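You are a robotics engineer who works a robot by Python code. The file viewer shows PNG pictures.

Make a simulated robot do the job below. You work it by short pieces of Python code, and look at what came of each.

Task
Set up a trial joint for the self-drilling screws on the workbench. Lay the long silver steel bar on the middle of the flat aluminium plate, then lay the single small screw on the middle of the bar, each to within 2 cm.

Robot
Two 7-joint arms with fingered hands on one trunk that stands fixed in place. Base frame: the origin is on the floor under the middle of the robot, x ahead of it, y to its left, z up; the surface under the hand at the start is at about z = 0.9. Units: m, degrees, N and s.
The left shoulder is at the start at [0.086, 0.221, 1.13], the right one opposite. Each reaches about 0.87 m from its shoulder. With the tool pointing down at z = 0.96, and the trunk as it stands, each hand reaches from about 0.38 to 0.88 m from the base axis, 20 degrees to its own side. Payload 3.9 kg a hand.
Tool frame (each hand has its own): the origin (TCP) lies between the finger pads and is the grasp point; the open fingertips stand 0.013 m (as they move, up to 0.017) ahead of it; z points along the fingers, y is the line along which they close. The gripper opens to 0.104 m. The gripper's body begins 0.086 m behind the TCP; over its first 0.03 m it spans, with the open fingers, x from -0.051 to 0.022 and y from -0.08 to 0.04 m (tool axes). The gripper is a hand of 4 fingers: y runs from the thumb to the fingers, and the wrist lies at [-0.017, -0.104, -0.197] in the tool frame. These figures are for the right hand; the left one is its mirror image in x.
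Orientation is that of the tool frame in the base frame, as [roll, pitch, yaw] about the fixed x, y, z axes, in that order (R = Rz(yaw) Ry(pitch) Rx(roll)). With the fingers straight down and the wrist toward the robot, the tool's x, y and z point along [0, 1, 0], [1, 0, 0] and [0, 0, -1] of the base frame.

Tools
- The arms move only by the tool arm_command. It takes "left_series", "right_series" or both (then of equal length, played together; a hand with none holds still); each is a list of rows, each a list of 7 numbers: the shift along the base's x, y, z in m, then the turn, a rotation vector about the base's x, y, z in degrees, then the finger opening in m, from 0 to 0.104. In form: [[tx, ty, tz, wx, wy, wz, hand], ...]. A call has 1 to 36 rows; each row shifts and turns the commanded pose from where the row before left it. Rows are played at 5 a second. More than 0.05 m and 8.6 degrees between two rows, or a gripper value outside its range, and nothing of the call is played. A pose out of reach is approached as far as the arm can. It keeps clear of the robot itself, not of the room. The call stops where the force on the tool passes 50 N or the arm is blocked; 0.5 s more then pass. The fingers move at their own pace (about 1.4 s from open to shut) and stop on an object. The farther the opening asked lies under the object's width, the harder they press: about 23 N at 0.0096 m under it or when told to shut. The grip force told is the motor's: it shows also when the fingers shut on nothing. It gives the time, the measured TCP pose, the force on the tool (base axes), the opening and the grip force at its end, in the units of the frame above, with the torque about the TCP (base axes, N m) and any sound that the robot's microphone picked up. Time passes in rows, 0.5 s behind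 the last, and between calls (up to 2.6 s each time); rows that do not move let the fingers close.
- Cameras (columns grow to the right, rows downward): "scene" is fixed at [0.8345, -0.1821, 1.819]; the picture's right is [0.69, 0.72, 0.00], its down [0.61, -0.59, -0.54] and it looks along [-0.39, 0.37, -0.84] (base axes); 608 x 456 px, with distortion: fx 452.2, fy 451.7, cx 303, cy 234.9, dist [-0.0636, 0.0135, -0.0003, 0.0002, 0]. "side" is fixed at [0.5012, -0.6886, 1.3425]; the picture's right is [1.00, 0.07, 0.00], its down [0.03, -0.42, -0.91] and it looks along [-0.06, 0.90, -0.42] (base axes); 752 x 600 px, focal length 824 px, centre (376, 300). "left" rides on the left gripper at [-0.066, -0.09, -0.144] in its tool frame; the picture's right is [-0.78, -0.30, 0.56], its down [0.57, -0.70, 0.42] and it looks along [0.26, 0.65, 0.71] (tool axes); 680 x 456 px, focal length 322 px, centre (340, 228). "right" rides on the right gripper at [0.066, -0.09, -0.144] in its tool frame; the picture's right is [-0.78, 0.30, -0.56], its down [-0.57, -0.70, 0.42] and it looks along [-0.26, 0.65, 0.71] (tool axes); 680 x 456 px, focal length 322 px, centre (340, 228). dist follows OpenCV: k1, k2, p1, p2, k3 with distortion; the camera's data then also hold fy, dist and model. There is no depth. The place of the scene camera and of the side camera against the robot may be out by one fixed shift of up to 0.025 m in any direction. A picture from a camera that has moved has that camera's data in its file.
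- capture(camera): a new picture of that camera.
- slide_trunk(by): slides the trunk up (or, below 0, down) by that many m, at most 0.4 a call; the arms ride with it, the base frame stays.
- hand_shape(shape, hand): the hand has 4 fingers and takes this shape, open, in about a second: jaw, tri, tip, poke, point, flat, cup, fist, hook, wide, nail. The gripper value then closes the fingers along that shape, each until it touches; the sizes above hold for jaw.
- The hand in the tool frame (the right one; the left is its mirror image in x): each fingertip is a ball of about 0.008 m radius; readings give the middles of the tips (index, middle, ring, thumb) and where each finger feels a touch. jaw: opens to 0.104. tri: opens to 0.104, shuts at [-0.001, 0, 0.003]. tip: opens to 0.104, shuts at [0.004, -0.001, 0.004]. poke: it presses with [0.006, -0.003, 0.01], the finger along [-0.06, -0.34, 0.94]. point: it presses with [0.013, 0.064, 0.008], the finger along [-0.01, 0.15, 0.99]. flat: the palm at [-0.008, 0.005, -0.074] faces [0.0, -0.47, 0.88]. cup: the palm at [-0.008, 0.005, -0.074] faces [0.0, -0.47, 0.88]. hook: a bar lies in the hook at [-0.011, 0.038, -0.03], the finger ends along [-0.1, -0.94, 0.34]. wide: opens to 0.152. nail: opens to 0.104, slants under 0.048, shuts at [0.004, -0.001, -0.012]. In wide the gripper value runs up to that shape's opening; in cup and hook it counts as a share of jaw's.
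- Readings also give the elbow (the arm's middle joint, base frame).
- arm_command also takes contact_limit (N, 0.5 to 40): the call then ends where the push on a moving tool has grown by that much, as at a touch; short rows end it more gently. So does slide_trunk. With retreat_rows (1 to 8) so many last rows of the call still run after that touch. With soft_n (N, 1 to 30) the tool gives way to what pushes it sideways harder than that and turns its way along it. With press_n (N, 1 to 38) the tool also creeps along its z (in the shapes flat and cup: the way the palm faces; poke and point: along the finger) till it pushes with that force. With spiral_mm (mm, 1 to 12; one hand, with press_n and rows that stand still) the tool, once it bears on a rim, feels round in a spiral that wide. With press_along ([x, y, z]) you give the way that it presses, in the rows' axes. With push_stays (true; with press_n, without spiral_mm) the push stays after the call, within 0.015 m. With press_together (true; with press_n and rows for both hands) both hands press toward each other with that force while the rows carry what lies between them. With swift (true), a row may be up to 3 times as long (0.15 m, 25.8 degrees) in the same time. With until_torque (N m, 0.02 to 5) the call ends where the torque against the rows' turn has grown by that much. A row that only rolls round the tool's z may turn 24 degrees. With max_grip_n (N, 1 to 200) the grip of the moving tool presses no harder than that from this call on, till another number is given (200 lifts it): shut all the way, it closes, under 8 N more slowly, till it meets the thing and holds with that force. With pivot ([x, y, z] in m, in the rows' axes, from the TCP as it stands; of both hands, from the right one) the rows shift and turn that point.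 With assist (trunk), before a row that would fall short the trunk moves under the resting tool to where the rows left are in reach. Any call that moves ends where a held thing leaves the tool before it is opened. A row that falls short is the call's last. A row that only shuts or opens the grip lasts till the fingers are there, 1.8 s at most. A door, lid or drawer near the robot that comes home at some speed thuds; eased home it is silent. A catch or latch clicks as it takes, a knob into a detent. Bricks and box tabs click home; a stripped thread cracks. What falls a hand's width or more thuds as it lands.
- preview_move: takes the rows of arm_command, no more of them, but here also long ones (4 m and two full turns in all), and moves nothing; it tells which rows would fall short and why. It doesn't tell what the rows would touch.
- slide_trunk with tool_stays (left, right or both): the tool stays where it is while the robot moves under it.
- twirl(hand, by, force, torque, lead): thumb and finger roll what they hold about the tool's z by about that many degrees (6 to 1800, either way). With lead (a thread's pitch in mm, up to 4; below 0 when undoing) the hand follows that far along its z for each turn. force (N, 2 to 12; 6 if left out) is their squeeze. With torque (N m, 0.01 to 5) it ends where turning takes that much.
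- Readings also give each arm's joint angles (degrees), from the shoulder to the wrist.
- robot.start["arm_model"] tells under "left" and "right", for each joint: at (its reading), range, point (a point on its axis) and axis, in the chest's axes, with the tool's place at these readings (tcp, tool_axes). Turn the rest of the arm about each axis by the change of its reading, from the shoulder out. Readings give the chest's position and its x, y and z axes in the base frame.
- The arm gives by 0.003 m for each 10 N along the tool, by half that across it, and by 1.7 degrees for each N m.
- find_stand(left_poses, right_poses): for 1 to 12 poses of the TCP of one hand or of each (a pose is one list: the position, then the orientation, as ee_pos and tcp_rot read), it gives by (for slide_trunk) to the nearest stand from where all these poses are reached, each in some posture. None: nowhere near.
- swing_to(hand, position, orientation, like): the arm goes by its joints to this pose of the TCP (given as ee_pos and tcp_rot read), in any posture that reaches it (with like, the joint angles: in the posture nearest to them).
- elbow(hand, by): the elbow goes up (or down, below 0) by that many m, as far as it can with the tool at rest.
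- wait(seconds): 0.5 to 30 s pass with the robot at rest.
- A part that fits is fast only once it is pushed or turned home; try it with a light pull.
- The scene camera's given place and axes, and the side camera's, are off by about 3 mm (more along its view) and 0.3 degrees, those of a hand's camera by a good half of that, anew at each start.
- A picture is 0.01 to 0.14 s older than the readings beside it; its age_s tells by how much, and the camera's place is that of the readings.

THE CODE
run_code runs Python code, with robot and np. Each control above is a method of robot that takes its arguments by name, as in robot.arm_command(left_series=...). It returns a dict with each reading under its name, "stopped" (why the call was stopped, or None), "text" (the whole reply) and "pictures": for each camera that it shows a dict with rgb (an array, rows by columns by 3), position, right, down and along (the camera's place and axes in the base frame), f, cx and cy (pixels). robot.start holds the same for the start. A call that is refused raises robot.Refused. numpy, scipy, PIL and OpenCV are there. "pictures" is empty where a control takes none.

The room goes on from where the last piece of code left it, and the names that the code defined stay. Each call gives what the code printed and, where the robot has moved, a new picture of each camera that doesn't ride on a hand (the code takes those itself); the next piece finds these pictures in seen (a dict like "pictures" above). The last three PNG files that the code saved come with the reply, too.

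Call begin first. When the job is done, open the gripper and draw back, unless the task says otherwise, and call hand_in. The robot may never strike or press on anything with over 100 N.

Request:
begin()

```text
The code runs in /workdir/runs/start0.
time_s: 0.0
left_ee_pos: [0.4646, 0.39, 1.273]
left_tcp_rot: [-180.0, 0.0, 90.0]
left_contact_force: [-0.4, -0.2, 0.4]
left_torque: [0.03, -0.06, 0.04]
left_opening: 0.1038
left_grip_force: 0.1
left_shape: jaw
left_fingertips: [[-0.0117, 0.0594, 0.0034], [0.0112, 0.0601, 0.0035], [0.035, 0.0606, -0.0005], [0.0, -0.06, 0.0015]]
left_joint angles: [52.1, 90.4, 5.4, 106.3, 92.8, -108.8, 30.8]
left_elbow: [0.1652, 0.4958, 1.1848]
right_ee_pos: [0.6005, -0.0764, 1.0974]
right_tcp_rot: [-180.0, 0.0, 90.0]
right_contact_force: [0.6, 0.1, -0.1]
right_torque: [-0.02, -0.01, -0.02]
right_opening: 0.1038
right_grip_force: 0.0
right_shape: jaw
right_fingertips: [[0.0114, 0.0594, 0.0031], [-0.0105, 0.0597, 0.0045], [-0.0357, 0.0588, -0.0001], [-0.0001, -0.0602, 0.0008]]
right_joint angles: [87.6, 57.4, -54.3, 90.8, -109.4, 87.5, -129.9]
right_elbow: [0.3263, -0.3765, 1.1987]
trunk travel left (down, up): [-0.575, 0.365]
chest position: [0.0004, -0.0002, 1.1215]
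chest axes: [[1.0, 0.0, -0.0002], [0.0, 1.0, -0.0001], [0.0002, 0.0001, 1.0]]
at 0 s; pictures: scene, side
```

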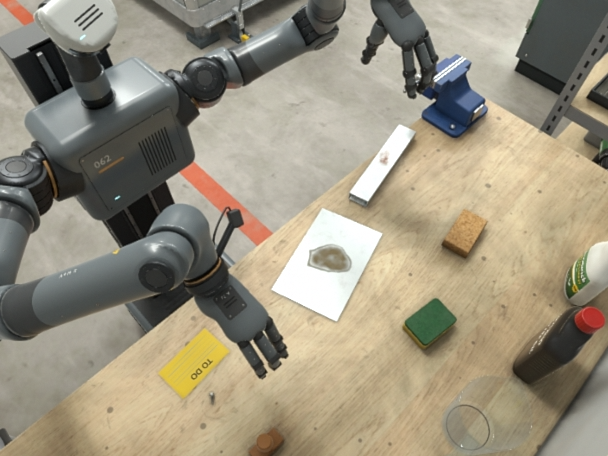

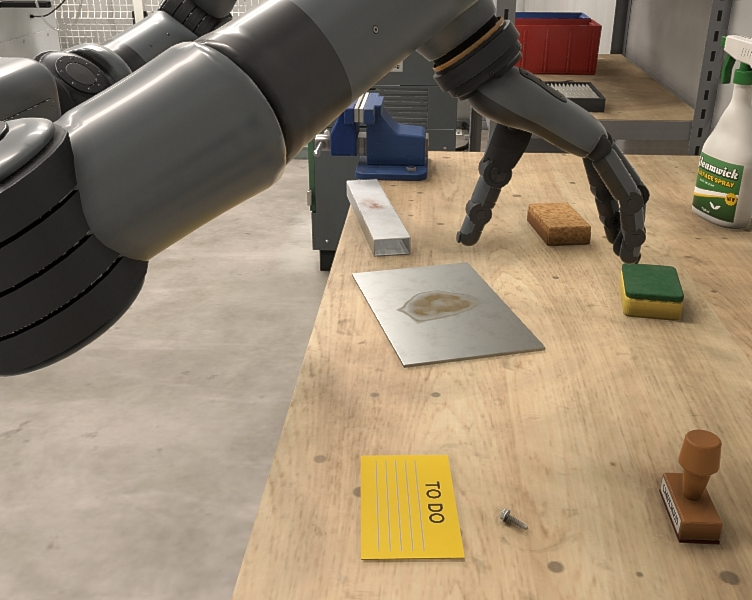

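```python
from PIL import Image
import cv2, json
print(robot.start.keys())
P=robot.start['pictures']
for k,v in P.items():
    print(k,{a:(b if a!='rgb' else b.shape) for a,b in v.items()})
print(robot.start['arm_model'])
def save(pic,name,box=None,s=1):
    im=Image.fromarray(pic['rgb'] if isinstance(pic,dict) else pic)
    if box: im=im.crop(box)
    if s!=1: im=im.resize((int(im.width*s),int(im.height*s)),Image.LANCZOS)
    im.save(name)
save(P['scene'],'a.png',(150,80,520,456),3)
r=robot.capture(camera='right'); R=r['pictures']['right']; print({a:(b if a!='rgb' else b.shape) for a,b in R.items()})
l=robot.capture(camera='left'); L=l['pictures']['left']
save(R,'b.png',s=1.5); save(L,'c.png',s=1.5)
```

```text
dict_keys(['stopped', 'text', 'time_s', 'left_ee_pos', 'left_tcp_rot', 'left_contact_force', 'left_torque', 'left_opening', 'left_grip_force', 'left_shape', 'left_fingertips', 'left_joint angles', 'left_elbow', 'right_ee_pos', 'right_tcp_rot', 'right_contact_force', 'right_torque', 'right_opening', 'right_grip_force', 'right_shape', 'right_fingertips', 'right_joint angles', 'right_elbow', 'trunk travel left (down, up)', 'chest position', 'chest axes', 'pictures', 'arm_model'])
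scene {'position': array([ 0.8345, -0.1821,  1.819 ]), 'right': array([0.6949, 0.7191, 0.    ]), 'down': array([ 0.6074, -0.5869, -0.5354]), 'along': array([-0.385 ,  0.372 , -0.8446]), 'f': 452.2, 'cx': 303.0, 'cy': 234.9, 'fy': 451.7, 'dist': array([-0.0636,  0.0135, -0.0003,  0.0002,  0.    ]), 'model': 'radial', 'age_s': 0.046, 'rgb': (456, 608, 3)}
right {'position': array([ 0.5104, -0.0117,  1.2407]), 'right': array([ 0.2986, -0.7759,  0.5557]), 'down': array([-0.7004, -0.5736, -0.4246]), 'along': array([ 0.6483, -0.2624, -0.7148]), 'f': 322.2, 'cx': 340.0, 'cy': 228.0, 'age_s': 0.047, 'rgb': (456, 680, 3)}
left {'position': array([0.3737, 0.3242, 1.4179]), 'right': array([-0.2949, -0.7754, -0.5584]), 'down': array([-0.7005,  0.5728, -0.4256]), 'along': array([ 0.6499,  0.2656, -0.7121]), 'f': 322.2, 'cx': 340.0, 'cy': 228.0, 'age_s': 0.043, 'rgb': (456, 680, 3)}
side {'position': array([ 0.5012, -0.6886,  1.3425]), 'right': array([0.9977, 0.0684, 0.    ]), 'down': array([ 0.029 , -0.4235, -0.9054]), 'along': array([-0.0619,  0.9033, -0.4245]), 'f': 824.2, 'cx': 376.0, 'cy': 300.0, 'age_s': 0.051, 'rgb': (600, 752, 3)}
{'left': {'at': [52.09, 90.38, 5.39, 106.32, 92.77, -108.82, 30.85], 'range': [[-66.0, 170.0], [-23.0, 147.0], [-147.0, 147.0], [2.0, 144.0], [-164.0, 164.0], [-115.0, 115.0], [-172.0, 172.0]], 'point': [[0.0698, 0.1534, 0.0001], [0.086, 0.2206, 0.0077], [0.1058, 0.3045, 0.0175], [0.1681, 0.4936, 0.0646], [0.2287, 0.4664, 0.1561], [0.3593, 0.4068, 0.3482], [0.3924, 0.4068, 0.3042]], 'axis': [[0.0001, -0.9553, -0.2956], [0.6142, -0.2332, 0.7539], [-0.2282, -0.967, -0.1133], [0.8098, -0.1239, -0.5735], [-0.4546, 0.4854, -0.7468], [-0.4095, -0.8585, -0.3087], [-0.602, 0.0001, 0.7985]], 'slides': [False, False, False, False, False, False, False], 'tcp':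 [0.4638, 0.39, 0.1516], 'tool_axes': [[0.0001, 1.0, 0.0], [1.0, -0.0001, 0.0002], [0.0002, 0.0, -1.0]]}, 'right': {'at': [87.6, 57.42, -54.27, 90.8, -109.37, 87.52, -129.87], 'range': [[-66.0, 170.0], [-23.0, 147.0], [-147.0, 147.0], [2.0, 144.0], [-164.0, 164.0], [-115.0, 115.0], [-172.0, 172.0]], 'point': [[0.0698, -0.1536, 0.0001], [0.0903, -0.2173, 0.0189], [0.1565, -0.2717, 0.0328], [0.3272, -0.3759, 0.0758], [0.4088, -0.3106, 0.119], [0.4956, -0.0935, 0.1719], [0.5287, -0.0935, 0.128]], 'axis': [[-0.0001, -0.9554, 0.2954], [-0.0418, -0.2952, -0.9545], [0.7628, -0.6265, 0.1603], [-0.3429, -0.1817, 0.9216], [0.5375, 0.7667, 0.3511], [-0.613, 0.6412, -0.4616], [0.6017, 0.0003, -0.7987]], 'slides': [False, False, False, False, False, False, False], 'tcp': [0.6001, -0.0766, -0.0246], 'tool_axes': [[0.0, 1.0, 0.0003], [1.0, 0.0, -0.0001], [-0.0001, 0.0003, -1.0]]}}
{'position': array([ 0.5104, -0.0117,  1.2407]), 'right': array([ 0.2986, -0.7759,  0.5557]), 'down': array([-0.7004, -0.5736, -0.4246]), 'along': array([ 0.6483, -0.2624, -0.7148]), 'f': 322.2, 'cx': 340.0, 'cy': 228.0, 'age_s': 0.047, 'rgb': (456, 680, 3)}
at 0 s; pictures: a.png, b.png, c.png
```

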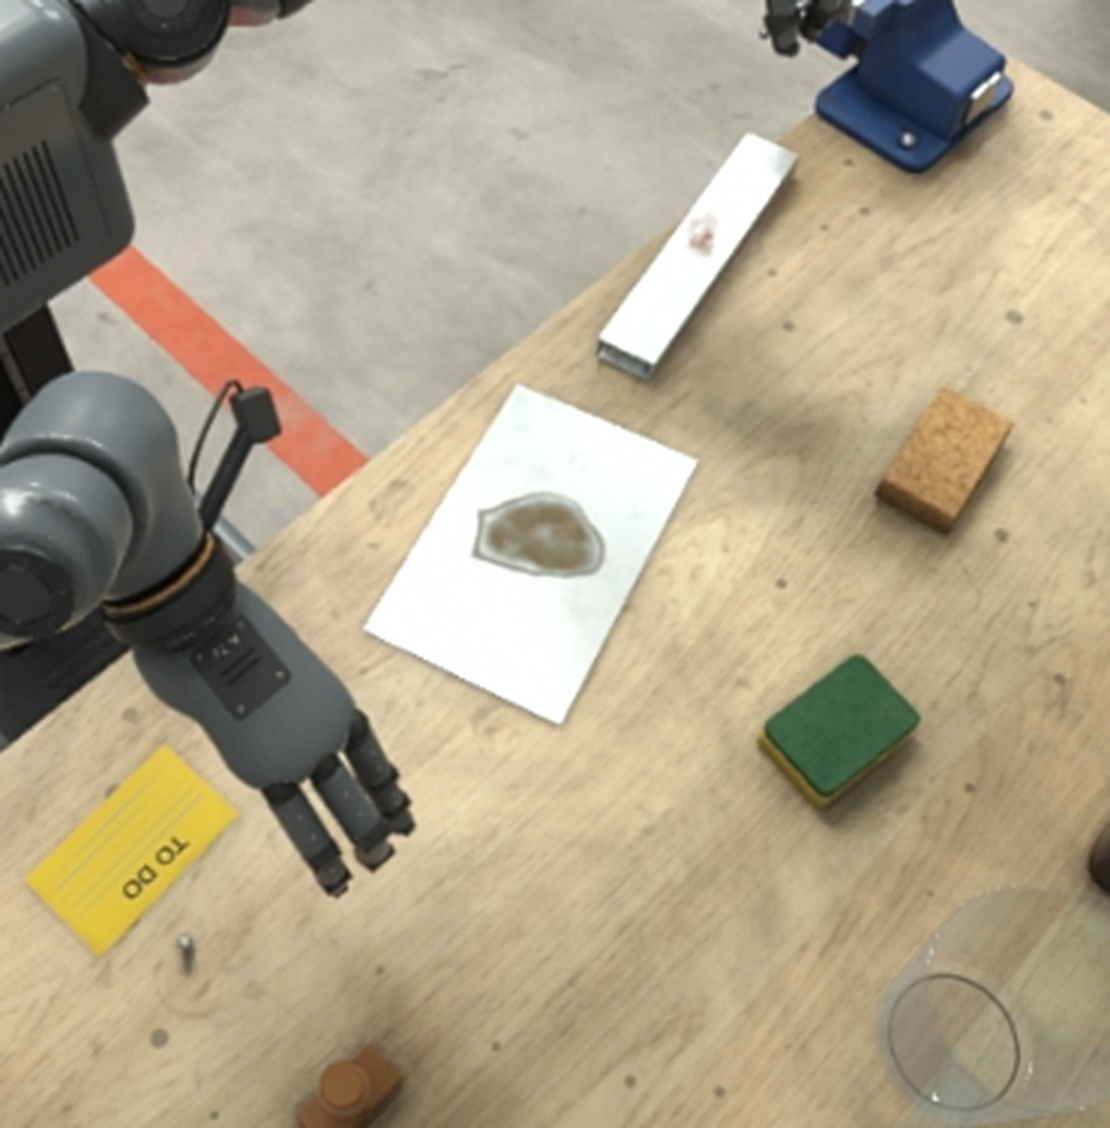

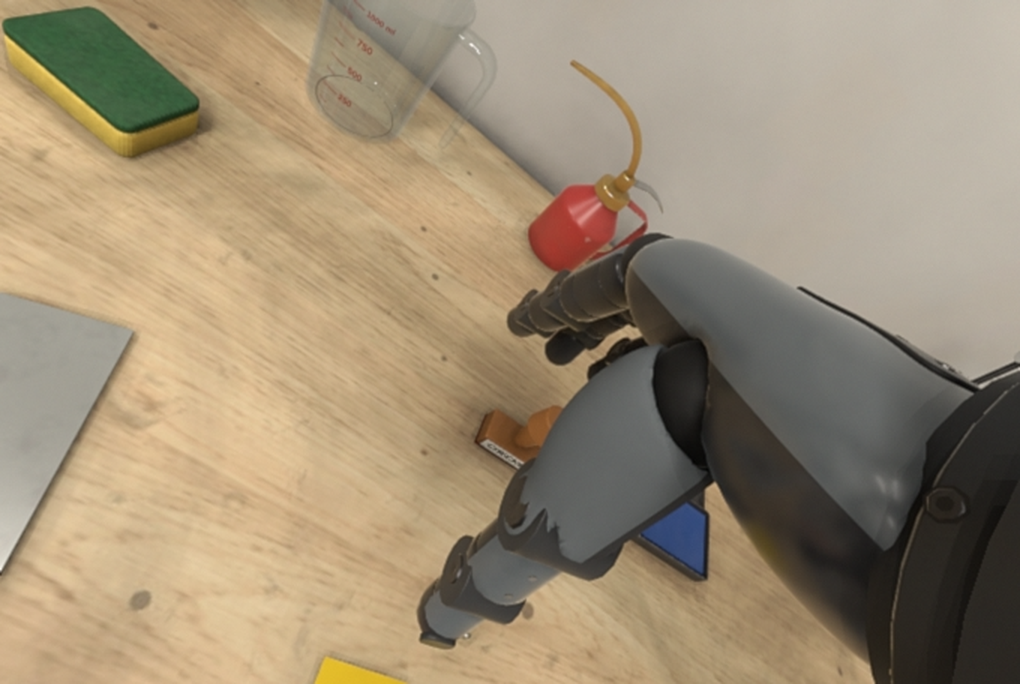

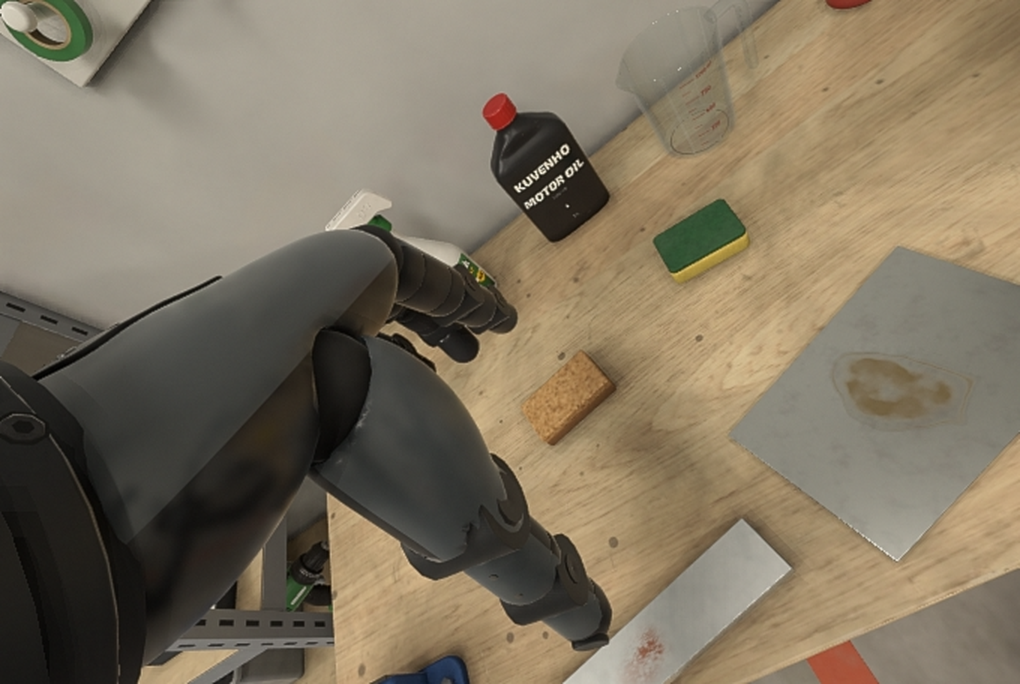

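```python
from scipy.spatial.transform import Rotation as Rot
def ray(c,u,v):
    x=(u-c['cx'])/c['f']; y=(v-c['cy'])/c.get('fy',c['f'])
    if 'dist' in c:
        K=np.array([[c['f'],0,c['cx']],[0,c['fy'],c['cy']],[0,0,1]])
        x,y=cv2.undistortPoints(np.array([[[u,v]]],float),K,np.array(c['dist']))[0,0]
    d=c['right']*x+c['down']*y+c['along']
    return np.array(c['position']),d/np.linalg.norm(d)
def onz(c,u,v,z):
    p,d=ray(c,u,v); return p+d*(z-p[2])/d[2]
def proj(c,X):
    q=np.array(X)-c['position']; x=q@c['right']/(q@c['along']); y=q@c['down']/(q@c['along'])
    if 'dist' in c:
        k1,k2,p1,p2,k3=c['dist']; r2=x*x+y*y; s=1+k1*r2+k2*r2*r2
        x,y=x*s+2*p1*x*y+p2*(r2+2*x*x), y*s+p1*(r2+2*y*y)+2*p2*x*y
    return np.array([c['cx']+c['f']*x,c['cy']+c.get('fy',c['f'])*y])
def tri(obs):
    A=np.zeros((3,3));b=np.zeros(3)
    for c,u,v in obs:
        p,d=ray(c,u,v); M=np.eye(3)-np.outer(d,d); A+=M; b+=M@p
    X=np.linalg.solve(A,b)
    return X,[np.round(proj(c,X)-[u,v],1) for c,u,v in obs]
np.set_printoptions(precision=4,suppress=True)
S0=P['scene'];D0=P['side']
sc=lambda u,v:(S0,150+u/3,80+v/3)
le=lambda u,v:(L,u/1.5,v/1.5)
pl={'far-left':[sc(518,384),(D0,352,273),le(897,559)],'far-right':[sc(697,460),(D0,470,263),le(730,437)],'near-right':[sc(561,722),(D0,545,348),le(898,246),(R,133/1.5,331/1.5)],'near-left':[sc(364,629),(D0,405,365)]}
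for k,o in pl.items():
    print(k,tri(o),[onz(*x,0.9) for x in o])
bar={'nl':[sc(599,340),(D0,374,239),le(793,569)],'nr':[sc(652,364),(D0,410,237),le(744,519)],'fl':[sc(749,133),(D0,346,181)],'fr':[sc(797,153),(D0,377,180)]}
for k,o in bar.items():
    print(k,tri(o),[onz(*x,0.92) for x in o])
o=[sc(186,952),(D0,513,519)];print(tri(o),[onz(*x,0.903) for x in o])
save(D0,'a.png',(470,480,560,560),10)
save(D0,'b.png',(320,150,560,380),4)
```

```text
far-left (array([0.4062, 0.2924, 0.9242]), [array([-1.7,  2.4]), array([ 2.7, -3.4]), array([-0.8,  4.9])]) [array([0.3924, 0.3135, 0.9   ]), array([0.3982, 0.3371, 0.9   ]), array([0.4118, 0.2866, 0.9   ])]
far-right (array([0.5545, 0.3414, 0.9216]), [array([-1.9,  2.9]), array([-1.9, -2.9]), array([-4. ,  0.7])]) [array([0.5456, 0.3636, 0.9   ]), array([0.5595, 0.3836, 0.9   ]), array([0.5601, 0.3366, 0.9   ])]
near-right (array([0.6306, 0.1037, 0.919 ]), [array([-3.6,  4.9]), array([1.2, 0. ]), array([ 1.1, -1.3]), array([-18.4,  -8.6])]) [array([0.6239, 0.1232, 0.9   ]), array([0.6351, 0.1391, 0.9   ]), array([0.6396, 0.0976, 0.9   ]), array([0.6395, 0.0948, 0.9   ])]
near-left (array([0.4784, 0.0663, 0.9143]), [array([0.4, 0.7]), array([-1.5, -0.9])]) [array([0.4708, 0.0708, 0.9   ]), array([0.4793, 0.0898, 0.9   ])]
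nl (array([0.4291, 0.3597, 0.9451]), [array([-2.2,  1.9]), array([ 1.8, -2.4]), array([-3. ,  2.7])]) [array([0.4172, 0.3835, 0.92  ]), array([0.4226, 0.4158, 0.92  ]), array([0.4333, 0.3566, 0.92  ])]
nr (array([0.4766, 0.3707, 0.9459]), [array([-2.1,  2.5]), array([ 1.1, -3.1]), array([-3.1,  2.6])]) [array([0.4645, 0.3967, 0.92  ]), array([0.4739, 0.4274, 0.92  ]), array([0.4833, 0.3679, 0.92  ])]
fl (array([0.3577, 0.6507, 0.9341]), [array([0.2, 0.4]), array([-0.6, -0.4])]) [array([0.3487, 0.6646, 0.92  ]), array([0.3539, 0.6949, 0.92  ])]
fr (array([0.4075, 0.6599, 0.9354]), [array([0.6, 1.1]), array([-1.7, -1.1])]) [array([0.3962, 0.6767, 0.92  ]), array([0.4075, 0.7045, 0.92  ])]
(array([ 0.571 , -0.1722,  0.9156]), [array([0.4, 1.1]), array([-2.5, -1.4])]) [array([ 0.5652, -0.1713,  0.903 ]), array([ 0.575 , -0.1585,  0.903 ])]
at 0 s; pictures: a.png, b.png
```

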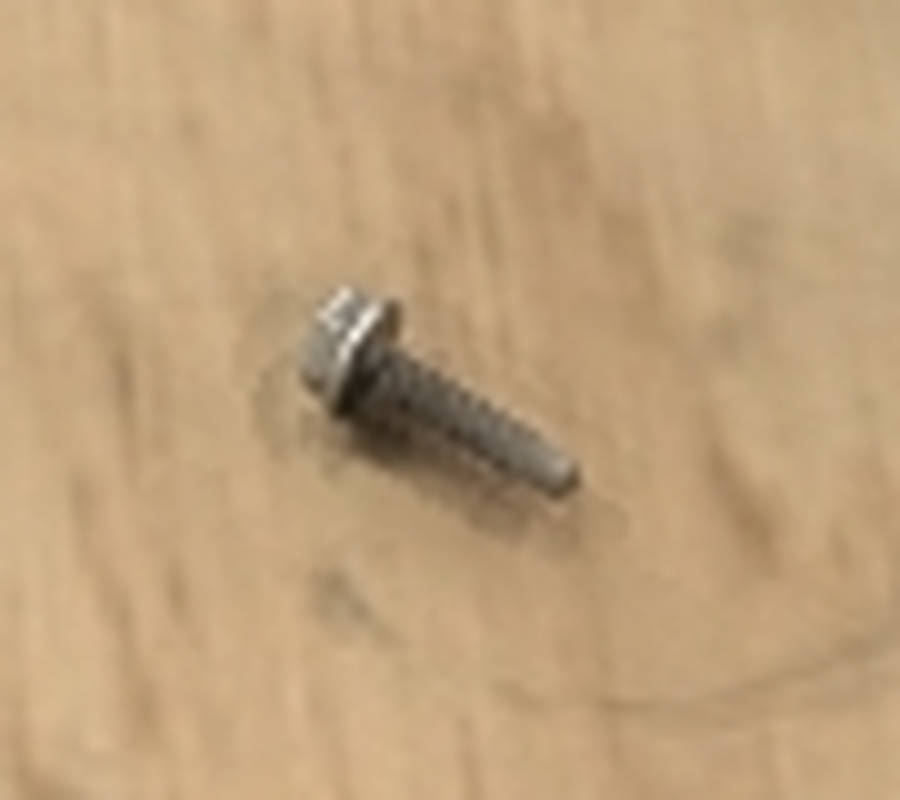

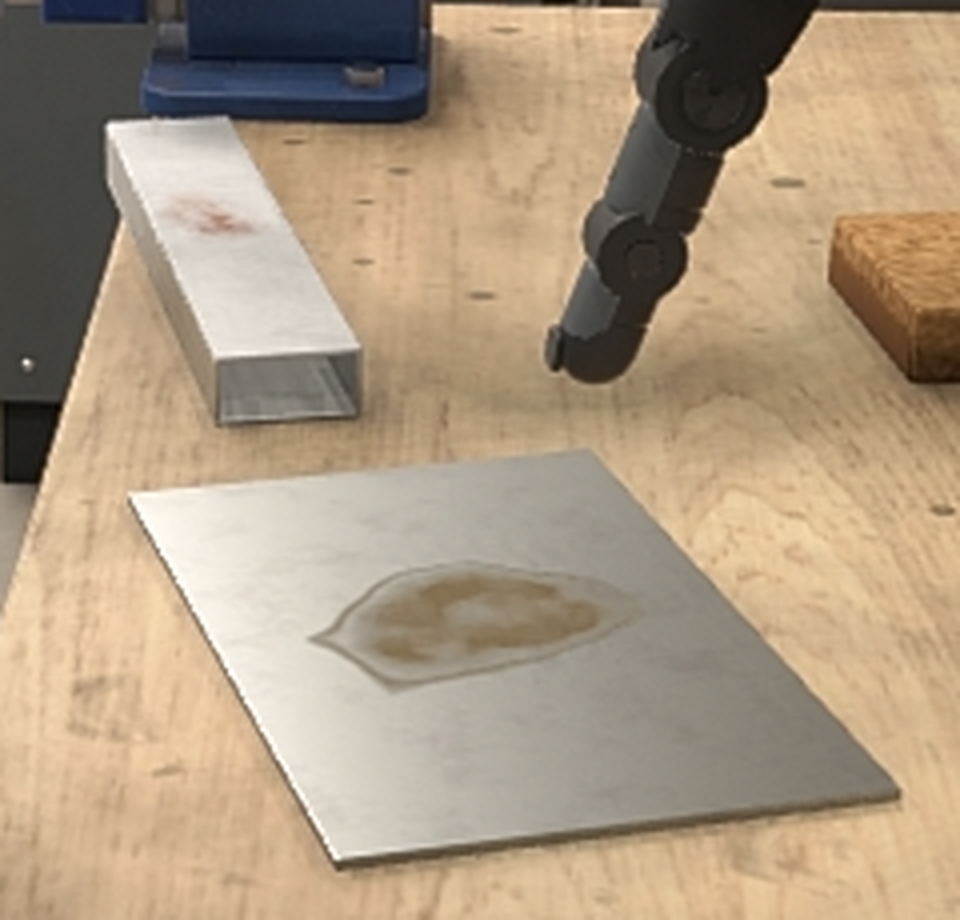

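```python
st={'r':robot.start}
def upd(r):
    if 'left_ee_pos' in r: st['r']=r
    return r
def pose(h):
    r=st['r']; return np.array(r[h+'_ee_pos']),Rot.from_euler('xyz',r[h+'_tcp_rot'],degrees=True)
def show(r,h):
    print('t',r.get('time_s'),'stop',r.get('stopped'),{k[len(h)+1:]:r[k] for k in r if k.startswith(h+'_') and k[len(h)+1:] in('ee_pos','tcp_rot','contact_force','torque','opening','grip_force','joint angles','elbow')})
def rows_to(h,pos=None,rot=None,op=None,step=0.03,astep=6,n=None):
    p,Rr=pose(h)
    d=np.zeros(3) if pos is None else np.array(pos)-p
    if rot is None: w=np.zeros(3)
    else:
        Rt=rot if isinstance(rot,Rot) else Rot.from_euler('xyz',rot,degrees=True)
        w=(Rt*Rr.inv()).as_rotvec(degrees=True)
    if n is None: n=int(max(1,np.ceil(np.linalg.norm(d)/step),np.ceil(np.linalg.norm(w)/astep)))
    return [[*map(float,d/n),*map(float,w/n),float(op)] for _ in range(n)]
OP={'left':0.104,'right':0.104}
def go(h,pos=None,rot=None,op=None,step=0.03,astep=6,n=None,quiet=False,**kw):
    if op is not None: OP[h]=op
    rows=rows_to(h,pos,rot,OP[h],step,astep,n)
    for i in range(0,len(rows),36):
        r=upd(robot.arm_command(**{h+'_series':rows[i:i+36]},**kw))
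        if r['stopped']: break
    if not quiet: show(r,h)
    return r
def cap(c):
    return robot.capture(camera=c)['pictures'][c]
print(robot.preview_move(left_series=rows_to('left',[0.40,0.56,1.20],[180,0,103.5],0.104,n=1))['text'])
print(robot.find_stand(left_poses=[[0.425,0.50,0.915,180,0,103.5],[0.425,0.50,1.05,180,0,103.5],[0.525,0.19,0.915,180,0,108],[0.525,0.19,1.05,180,0,108]],right_poses=[[0.58,-0.19,0.91,180,0,135],[0.525,0.19,0.93,180,0,135]])['text'])
```

```text
every row is in reach
left fingertips at the last pose, as now bent (base frame): [[0.46, 0.562, 1.198], [0.455, 0.585, 1.197], [0.45, 0.608, 1.201], [0.341, 0.546, 1.2]]
by: 0.0
at 0 s; pictures: scene, side
```

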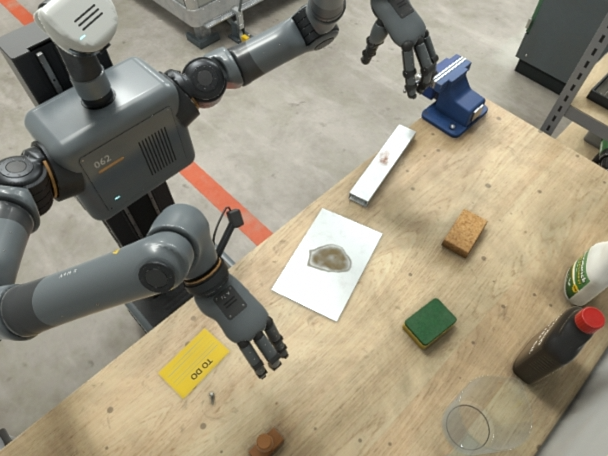

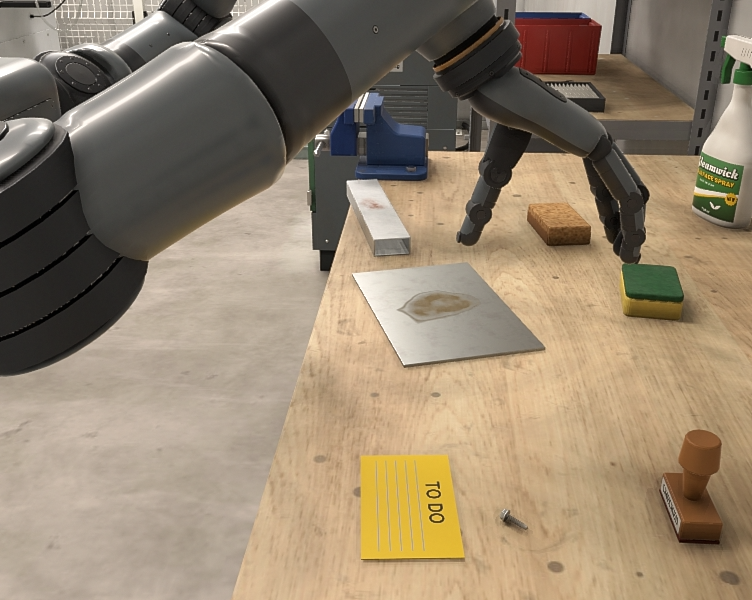

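```python
go('left',[0.36,0.62,1.22],[180,0,103.5])
L1=cap('left'); save(L1,'a.png',s=2)
go('left',[0.40,0.40,1.16],[180,0,103.5])
L2=cap('left'); save(L2,'b.png',s=2)
```

```text
t 2.4 stop None {'ee_pos': [0.3599, 0.6195, 1.2211], 'tcp_rot': [-179.8, 0.1, 103.3], 'contact_force': [-0.2, -0.3, -0.2], 'torque': [0.02, -0.02, 0.01], 'opening': 0.1038, 'grip_force': 0.0, 'joint angles': [-7.1, 86.7, 62.4, 92.6, 81.4, -109.1, 6.5], 'elbow': [0.0722, 0.5115, 1.1317]}
t 4.5 stop None {'ee_pos': [0.3989, 0.4004, 1.16], 'tcp_rot': [179.8, -0.1, 103.5], 'contact_force': [-0.1, 0.6, 0.4], 'torque': [0.02, 0.01, 0.03], 'opening': 0.1038, 'grip_force': 0.0, 'joint angles': [-13.7, 85.6, 58.5, 131.3, 89.1, -101.7, 44.9], 'elbow': [0.0612, 0.5164, 1.1212]}
at 4 s; pictures: scene, side, a.png, b.png
```

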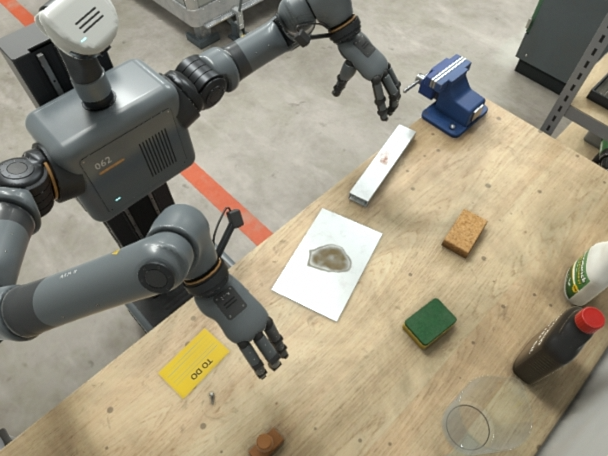

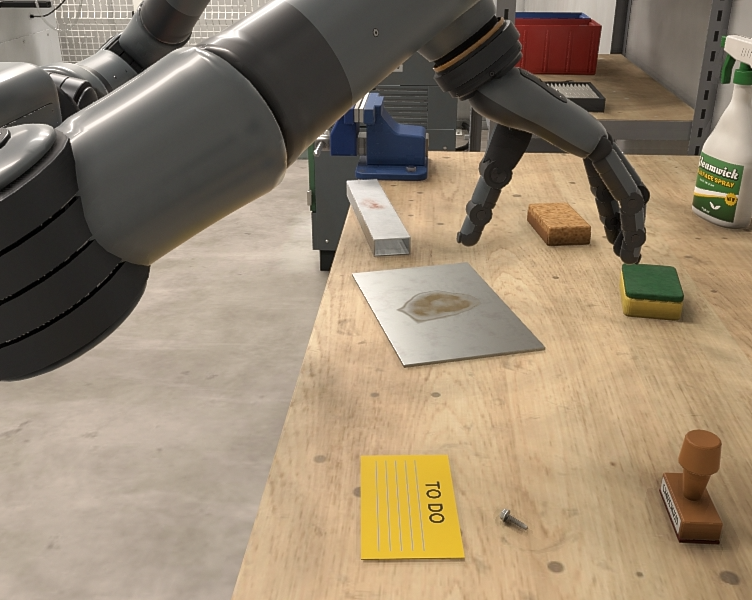

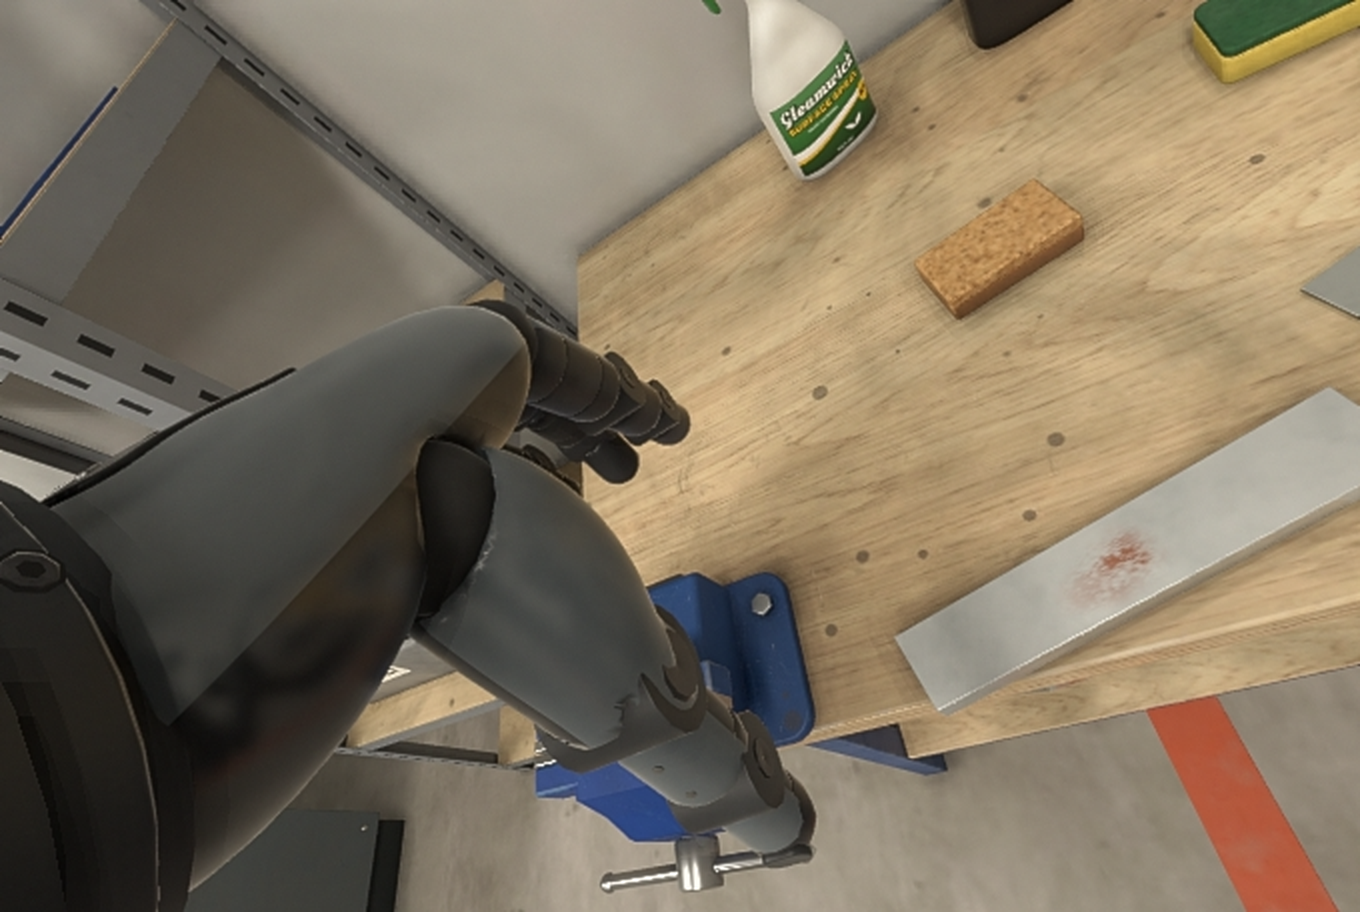

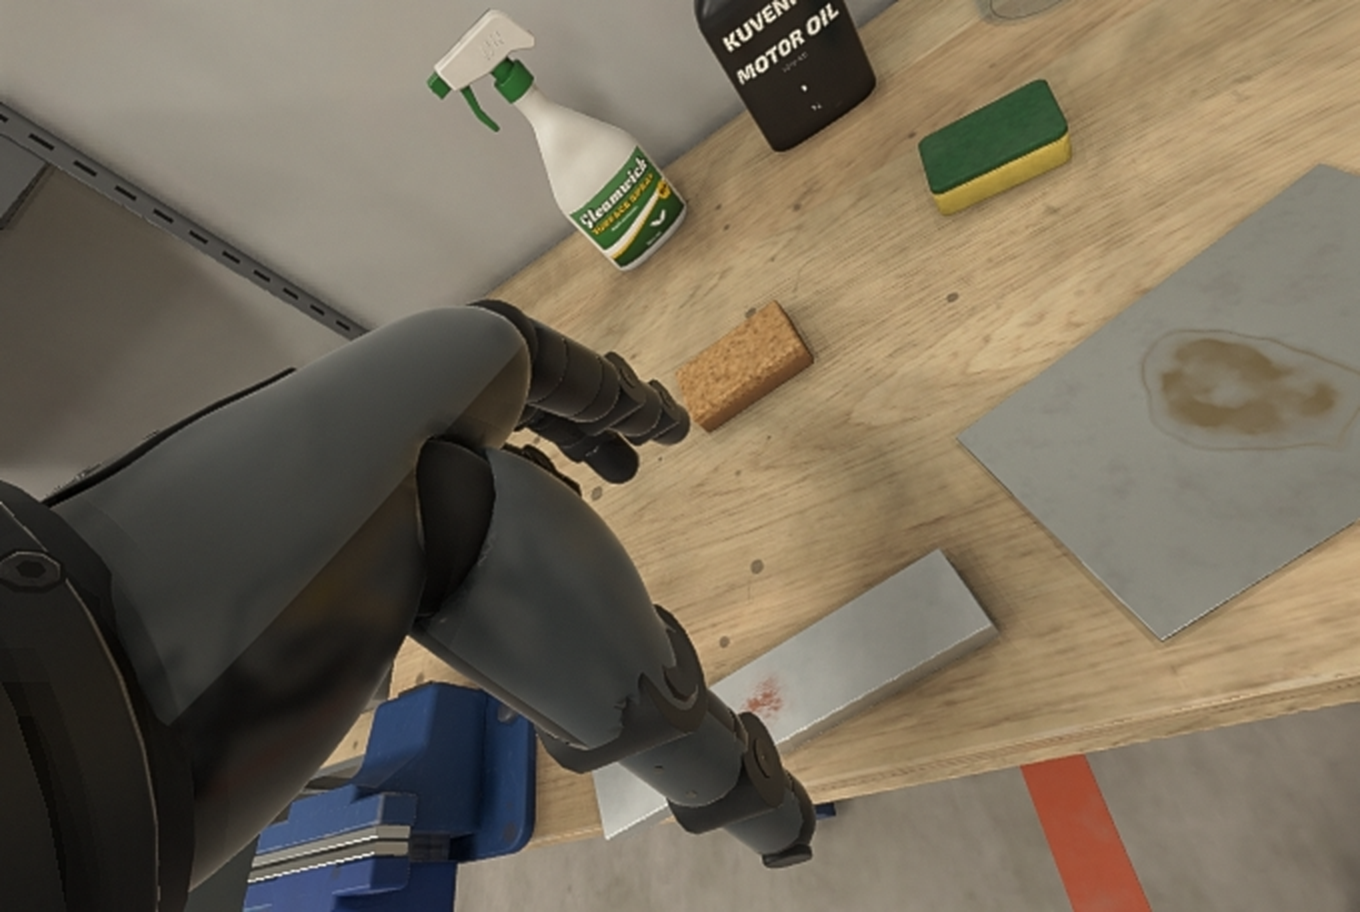

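```python
l1=lambda u,v:(L1,u/2-.25,v/2-.25); l2=lambda u,v:(L2,u/2-.25,v/2-.25)
H={'pfl':[le(897,559),l2(1163,640)],'pfr':[le(730,437),l1(1302,289),l2(957,439)],'pnr':[le(898,246),l2(1318,164),(R,133/1.5,331/1.5)],
'bnl':[le(793,569),l2(991,623)],'bnr':[le(744,519),l1(1329,388),l2(939,549)],'bfl':[l1(940,710),l2(606,837)],'bfr':[l1(895,637)],
'k1':[le(613,542),l1(1056,439),l2(757,566)],'k2':[le(698,338),l1(1257,159),l2(952,297)],'k3':[l1(1029,515),l2(724,642)]}
for k,o in H.items():
    if len(o)>1: print(k,tri(o))
    else: print(k,onz(*o[0],0.925))
F={'pfl':pl['far-left'][:2],'pfr':pl['far-right'][:2],'pnr':pl['near-right'][:2],'pnl':pl['near-left'],'bnl':bar['nl'][:2],'bnr':bar['nr'][:2],'bfl':bar['fl'],'bfr':bar['fr'],'scr':[sc(186,952),(D0,513,519)]}
from scipy.optimize import least_squares
keys=list(dict.fromkeys(list(H)+list(F)))
def adj(c,sh,w):
    c=dict(c); Q=Rot.from_rotvec(w); c['position']=c['position']+sh
    for k in('right','down','along'): c[k]=Q.apply(c[k])
    return c
def res(x):
    out=[]
    cs={id(S0):adj(S0,x[:3]+x[3:6],x[6:9]),id(D0):adj(D0,x[:3]+x[9:12],x[12:15])}
    for i,k in enumerate(keys):
        X=x[15+3*i:18+3*i]
        for c,u,v in H.get(k,[]): out+=list((proj(c,X)-[u,v])/1.2)
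        for c,u,v in F.get(k,[]): out+=list((proj(cs[id(c)],X)-[u,v])/0.7)
    out+=list(x[3:6]/0.003)+list(x[9:12]/0.003)+list(x[6:9]/0.005)+list(x[12:15]/0.005)
    return np.array(out)
x0=np.concatenate([np.zeros(15)]+[tri(H.get(k,[])+F.get(k,[]))[0] for k in keys])
so=least_squares(res,x0); x=so.x; print(x[:15],so.cost)
PT={k:x[15+3*i:18+3*i] for i,k in enumerate(keys)}
for k in PT: print(k,PT[k])
CAL=x[:15].copy()
def fix(c,name):
    return adj(c,CAL[:3]+CAL[3:6],CAL[6:9]) if name=='scene' else adj(c,CAL[:3]+CAL[9:12],CAL[12:15])
```

```text
pfl (array([0.413 , 0.2848, 0.8829]), [array([ 0.4, -0.2]), array([-0.6,  0.1])])
pfr (array([0.5591, 0.3359, 0.9027]), [array([ 0.4, -0.2]), array([-0.2, -0.1]), array([-0.4,  0.3])])
pnr (array([0.6408, 0.0958, 0.8978]), [array([ 0.5, -0.4]), array([-0.3,  0.7]), array([ 0.1, -0.6])])
bnl (array([0.4324, 0.3558, 0.9279]), [array([ 0.2, -0.2]), array([-0.3,  0.2])])
bnr (array([0.4825, 0.3677, 0.923 ]), [array([0.1, 0.1]), array([-0.5, -0.5]), array([0.3, 0.4])])
bfl (array([0.3683, 0.6258, 0.9262]), [array([-0.5, -0.8]), array([0.2, 0.9])])
bfr [0.4175 0.6392 0.925 ]
k1 (array([0.5258, 0.4967, 0.899 ]), [array([1. , 0.2]), array([-0.8, -0.5]), array([-0.4,  0.1])])
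k2 (array([0.6755, 0.2998, 0.8986]), [array([1.3, 0.2]), array([-1.1, -0.6]), array([-0.6,  0.3])])
k3 (array([0.4788, 0.533 , 0.8987]), [array([-0.1, -0.2]), array([0.1, 0.2])])
[ 0.0113 -0.0189 -0.014   0.0012 -0.0012  0.0014 -0.0016  0.0002 -0.0005
 -0.0012  0.0012 -0.0014  0.0006  0.0017  0.0012] 19.67217628318163
pfl [0.4103 0.2859 0.8997]
pfr [0.5635 0.3347 0.898 ]
pnr [0.6397 0.0961 0.8989]
bnl [0.434 0.356 0.921]
bnr [0.483  0.3672 0.9215]
bfl [0.3683 0.6278 0.9214]
bfr [0.4181 0.6402 0.9204]
k1 [0.5256 0.4965 0.8993]
k2 [0.6749 0.2997 0.8991]
k3 [0.4787 0.5329 0.8988]
pnl [0.4885 0.0458 0.9003]
scr [ 0.5813 -0.193   0.9021]
at 4 s; pictures: none, as the robot has not moved
```

```python
barc=np.mean([PT[k] for k in('bnl','bnr','bfl','bfr')],0); plc=np.mean([PT[k] for k in('pfl','pfr','pnr','pnl')],0); print(barc,plc)
go('right',[0.56,-0.26,1.10],[180,0,90])
R1=cap('right'); save(R1,'b.png',s=2)
ax=np.array([np.cos(np.radians(103.5)),np.sin(np.radians(103.5)),0])
g=barc-0.004*ax
r=go('left',[g[0],g[1],1.05],[180,0,103.5],op=0.05)
r=upd(robot.wait(seconds=0.5)); print(r['left_fingertips'],r['left_opening'])
r=go('left',[g[0],g[1],0.975],[180,0,103.5],op=0.085,step=0.015);print(r['left_fingertips'])
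L3=cap('left'); save(L3,'a.png',s=2)
```

```text
[0.4258 0.4978 0.9211] [0.5255 0.1906 0.8992]
t 6.5 stop None {'ee_pos': [0.5611, -0.2597, 1.0997], 'tcp_rot': [-179.9, 0.0, 90.0], 'contact_force': [0.3, 1.0, -0.2], 'torque': [0.01, 0.03, 0.05], 'opening': 0.1038, 'grip_force': 0.1, 'joint angles': [71.4, 89.4, -44.9, 101.3, -93.9, 77.7, -148.0], 'elbow': [0.1978, -0.4813, 1.1993]}
t 8.0 stop None {'ee_pos': [0.4256, 0.4926, 1.0489], 'tcp_rot': [-180.0, 0.1, 103.9], 'contact_force': [0.0, 0.5, 0.6], 'torque': [0.0, 0.0, 0.0], 'opening': 0.0494, 'grip_force': 0.1, 'joint angles': [-23.1, 72.6, 48.9, 126.8, 73.3, -88.0, 29.7], 'elbow': [0.0222, 0.503, 1.0569]}
[[-0.0104, 0.0316, 0.0037], [0.0116, 0.0324, 0.0049], [0.0321, 0.0332, 0.0002], [-0.0006, -0.0332, 0.0027]] 0.0496
t 9.9 stop None {'ee_pos': [0.4276, 0.4942, 0.9745], 'tcp_rot': [180.0, 0.0, 103.4], 'contact_force': [0.3, 0.4, 0.2], 'torque': [-0.03, 0.0, 0.01], 'opening': 0.0867, 'grip_force': 0.1, 'joint angles': [-27.3, 66.2, 40.8, 129.3, 64.4, -79.7, 28.3], 'elbow': [0.0009, 0.491, 1.0285]}
[[-0.0106, 0.0504, 0.0037], [0.0115, 0.0504, 0.0046], [0.034, 0.05, 0.001], [-0.0004, -0.052, 0.0026]]
at 10 s; pictures: scene, side, b.png, a.png
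```

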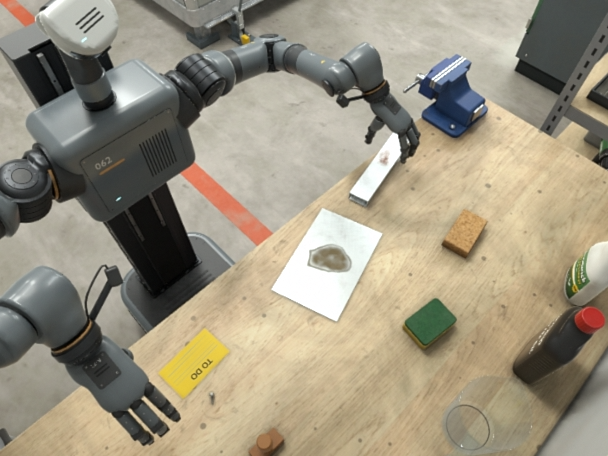

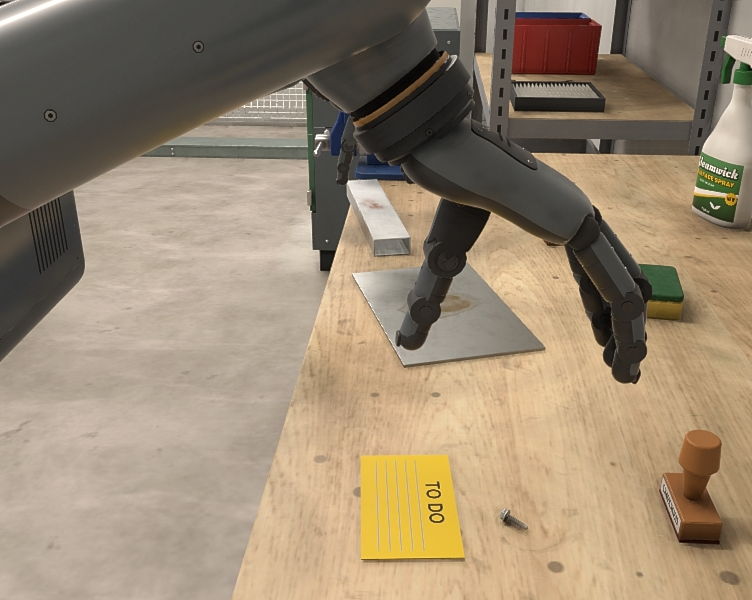

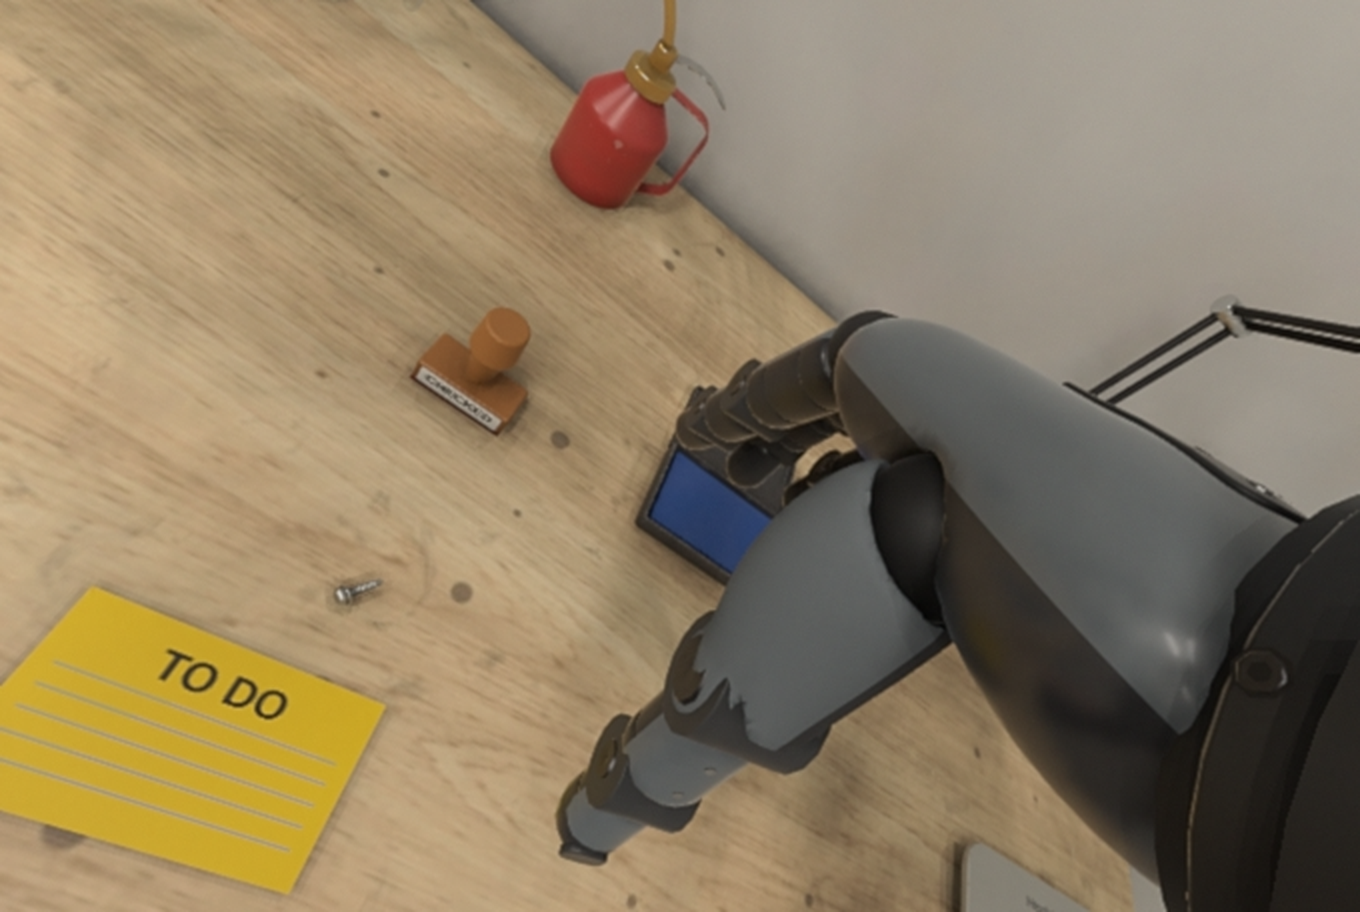

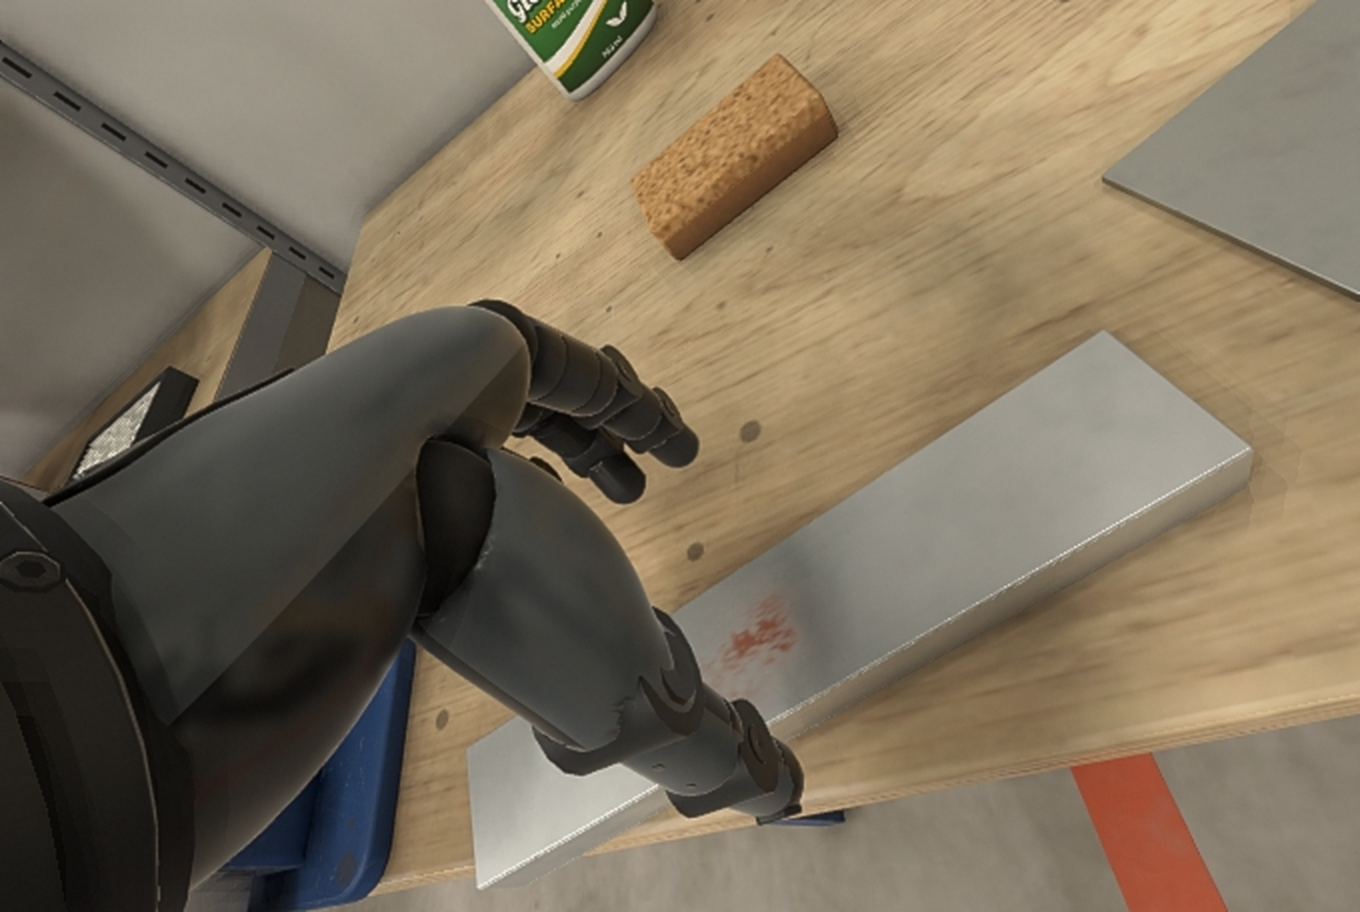

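```python
l3=lambda u,v:(L3,u/2-.25,v/2-.25)
for k,uv in {'bnl':(1251,447),'bnr':(1105,330),'bfl':(478,888),'bfr':(468,748),'k1':(750,431),'k3':(696,551),'pfr':(1102,178)}.items():
    H[k].append(l3(*uv)); print(k,tri(H[k]),onz(*l3(*uv),0.923 if k[0]=='b' else 0.899))
print('bottom',onz(*l3(1249,484),0.898))
r=go('left',[g[0],g[1],0.9155],[180,0,103.5],step=0.01,contact_limit=5)
L4=cap('left'); save(L4,'a.png',s=2)
```

```text
bnl (array([0.4331, 0.3562, 0.925 ]), [array([-0.2, -0.4]), array([-0.3,  0.2]), array([1. , 0.3])]) [0.4343 0.3559 0.923 ]
bnr (array([0.4823, 0.3678, 0.9243]), [array([-0.1,  0.1]), array([-0.4, -0.9]), array([-0.1,  0.2]), array([1. , 1.2])]) [0.4842 0.3676 0.923 ]
bfl (array([0.3684, 0.6256, 0.9271]), [array([-0.5, -1.1]), array([-0.1,  0.8]), array([0.5, 0.6])]) [0.3691 0.6307 0.923 ]
bfr (array([0.4181, 0.6392, 0.925 ]), [array([-0.2, -0.5]), array([0.1, 0.8])]) [0.4194 0.6418 0.923 ]
k1 (array([0.5257, 0.4967, 0.8995]), [array([0.9, 0.2]), array([-0.8, -0.5]), array([-0.5,  0.1]), array([0.3, 0.1])]) [0.5264 0.4972 0.899 ]
k3 (array([0.4788, 0.5328, 0.8995]), [array([-0.1, -0.4]), array([-0.1,  0. ]), array([0.2, 0.6])]) [0.4797 0.5333 0.899 ]
pfr (array([0.559 , 0.3362, 0.9033]), [array([ 0.2, -0.2]), array([-0.3, -0.2]), array([-0.7,  0.2]), array([1.2, 0.2])]) [0.5639 0.3352 0.899 ]
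bottom [0.4343 0.3548 0.898 ]
t 12.6 stop None {'ee_pos': [0.4263, 0.4933, 0.9151], 'tcp_rot': [-179.9, 0.0, 103.4], 'contact_force': [0.3, 1.1, 0.4], 'torque': [-0.01, 0.05, 0.01], 'opening': 0.0867, 'grip_force': 0.0, 'joint angles': [-30.8, 62.4, 33.6, 129.6, 57.0, -72.1, 28.3], 'elbow': [-0.0142, 0.4817, 1.0134]}
at 13 s; pictures: scene, side, a.png
```

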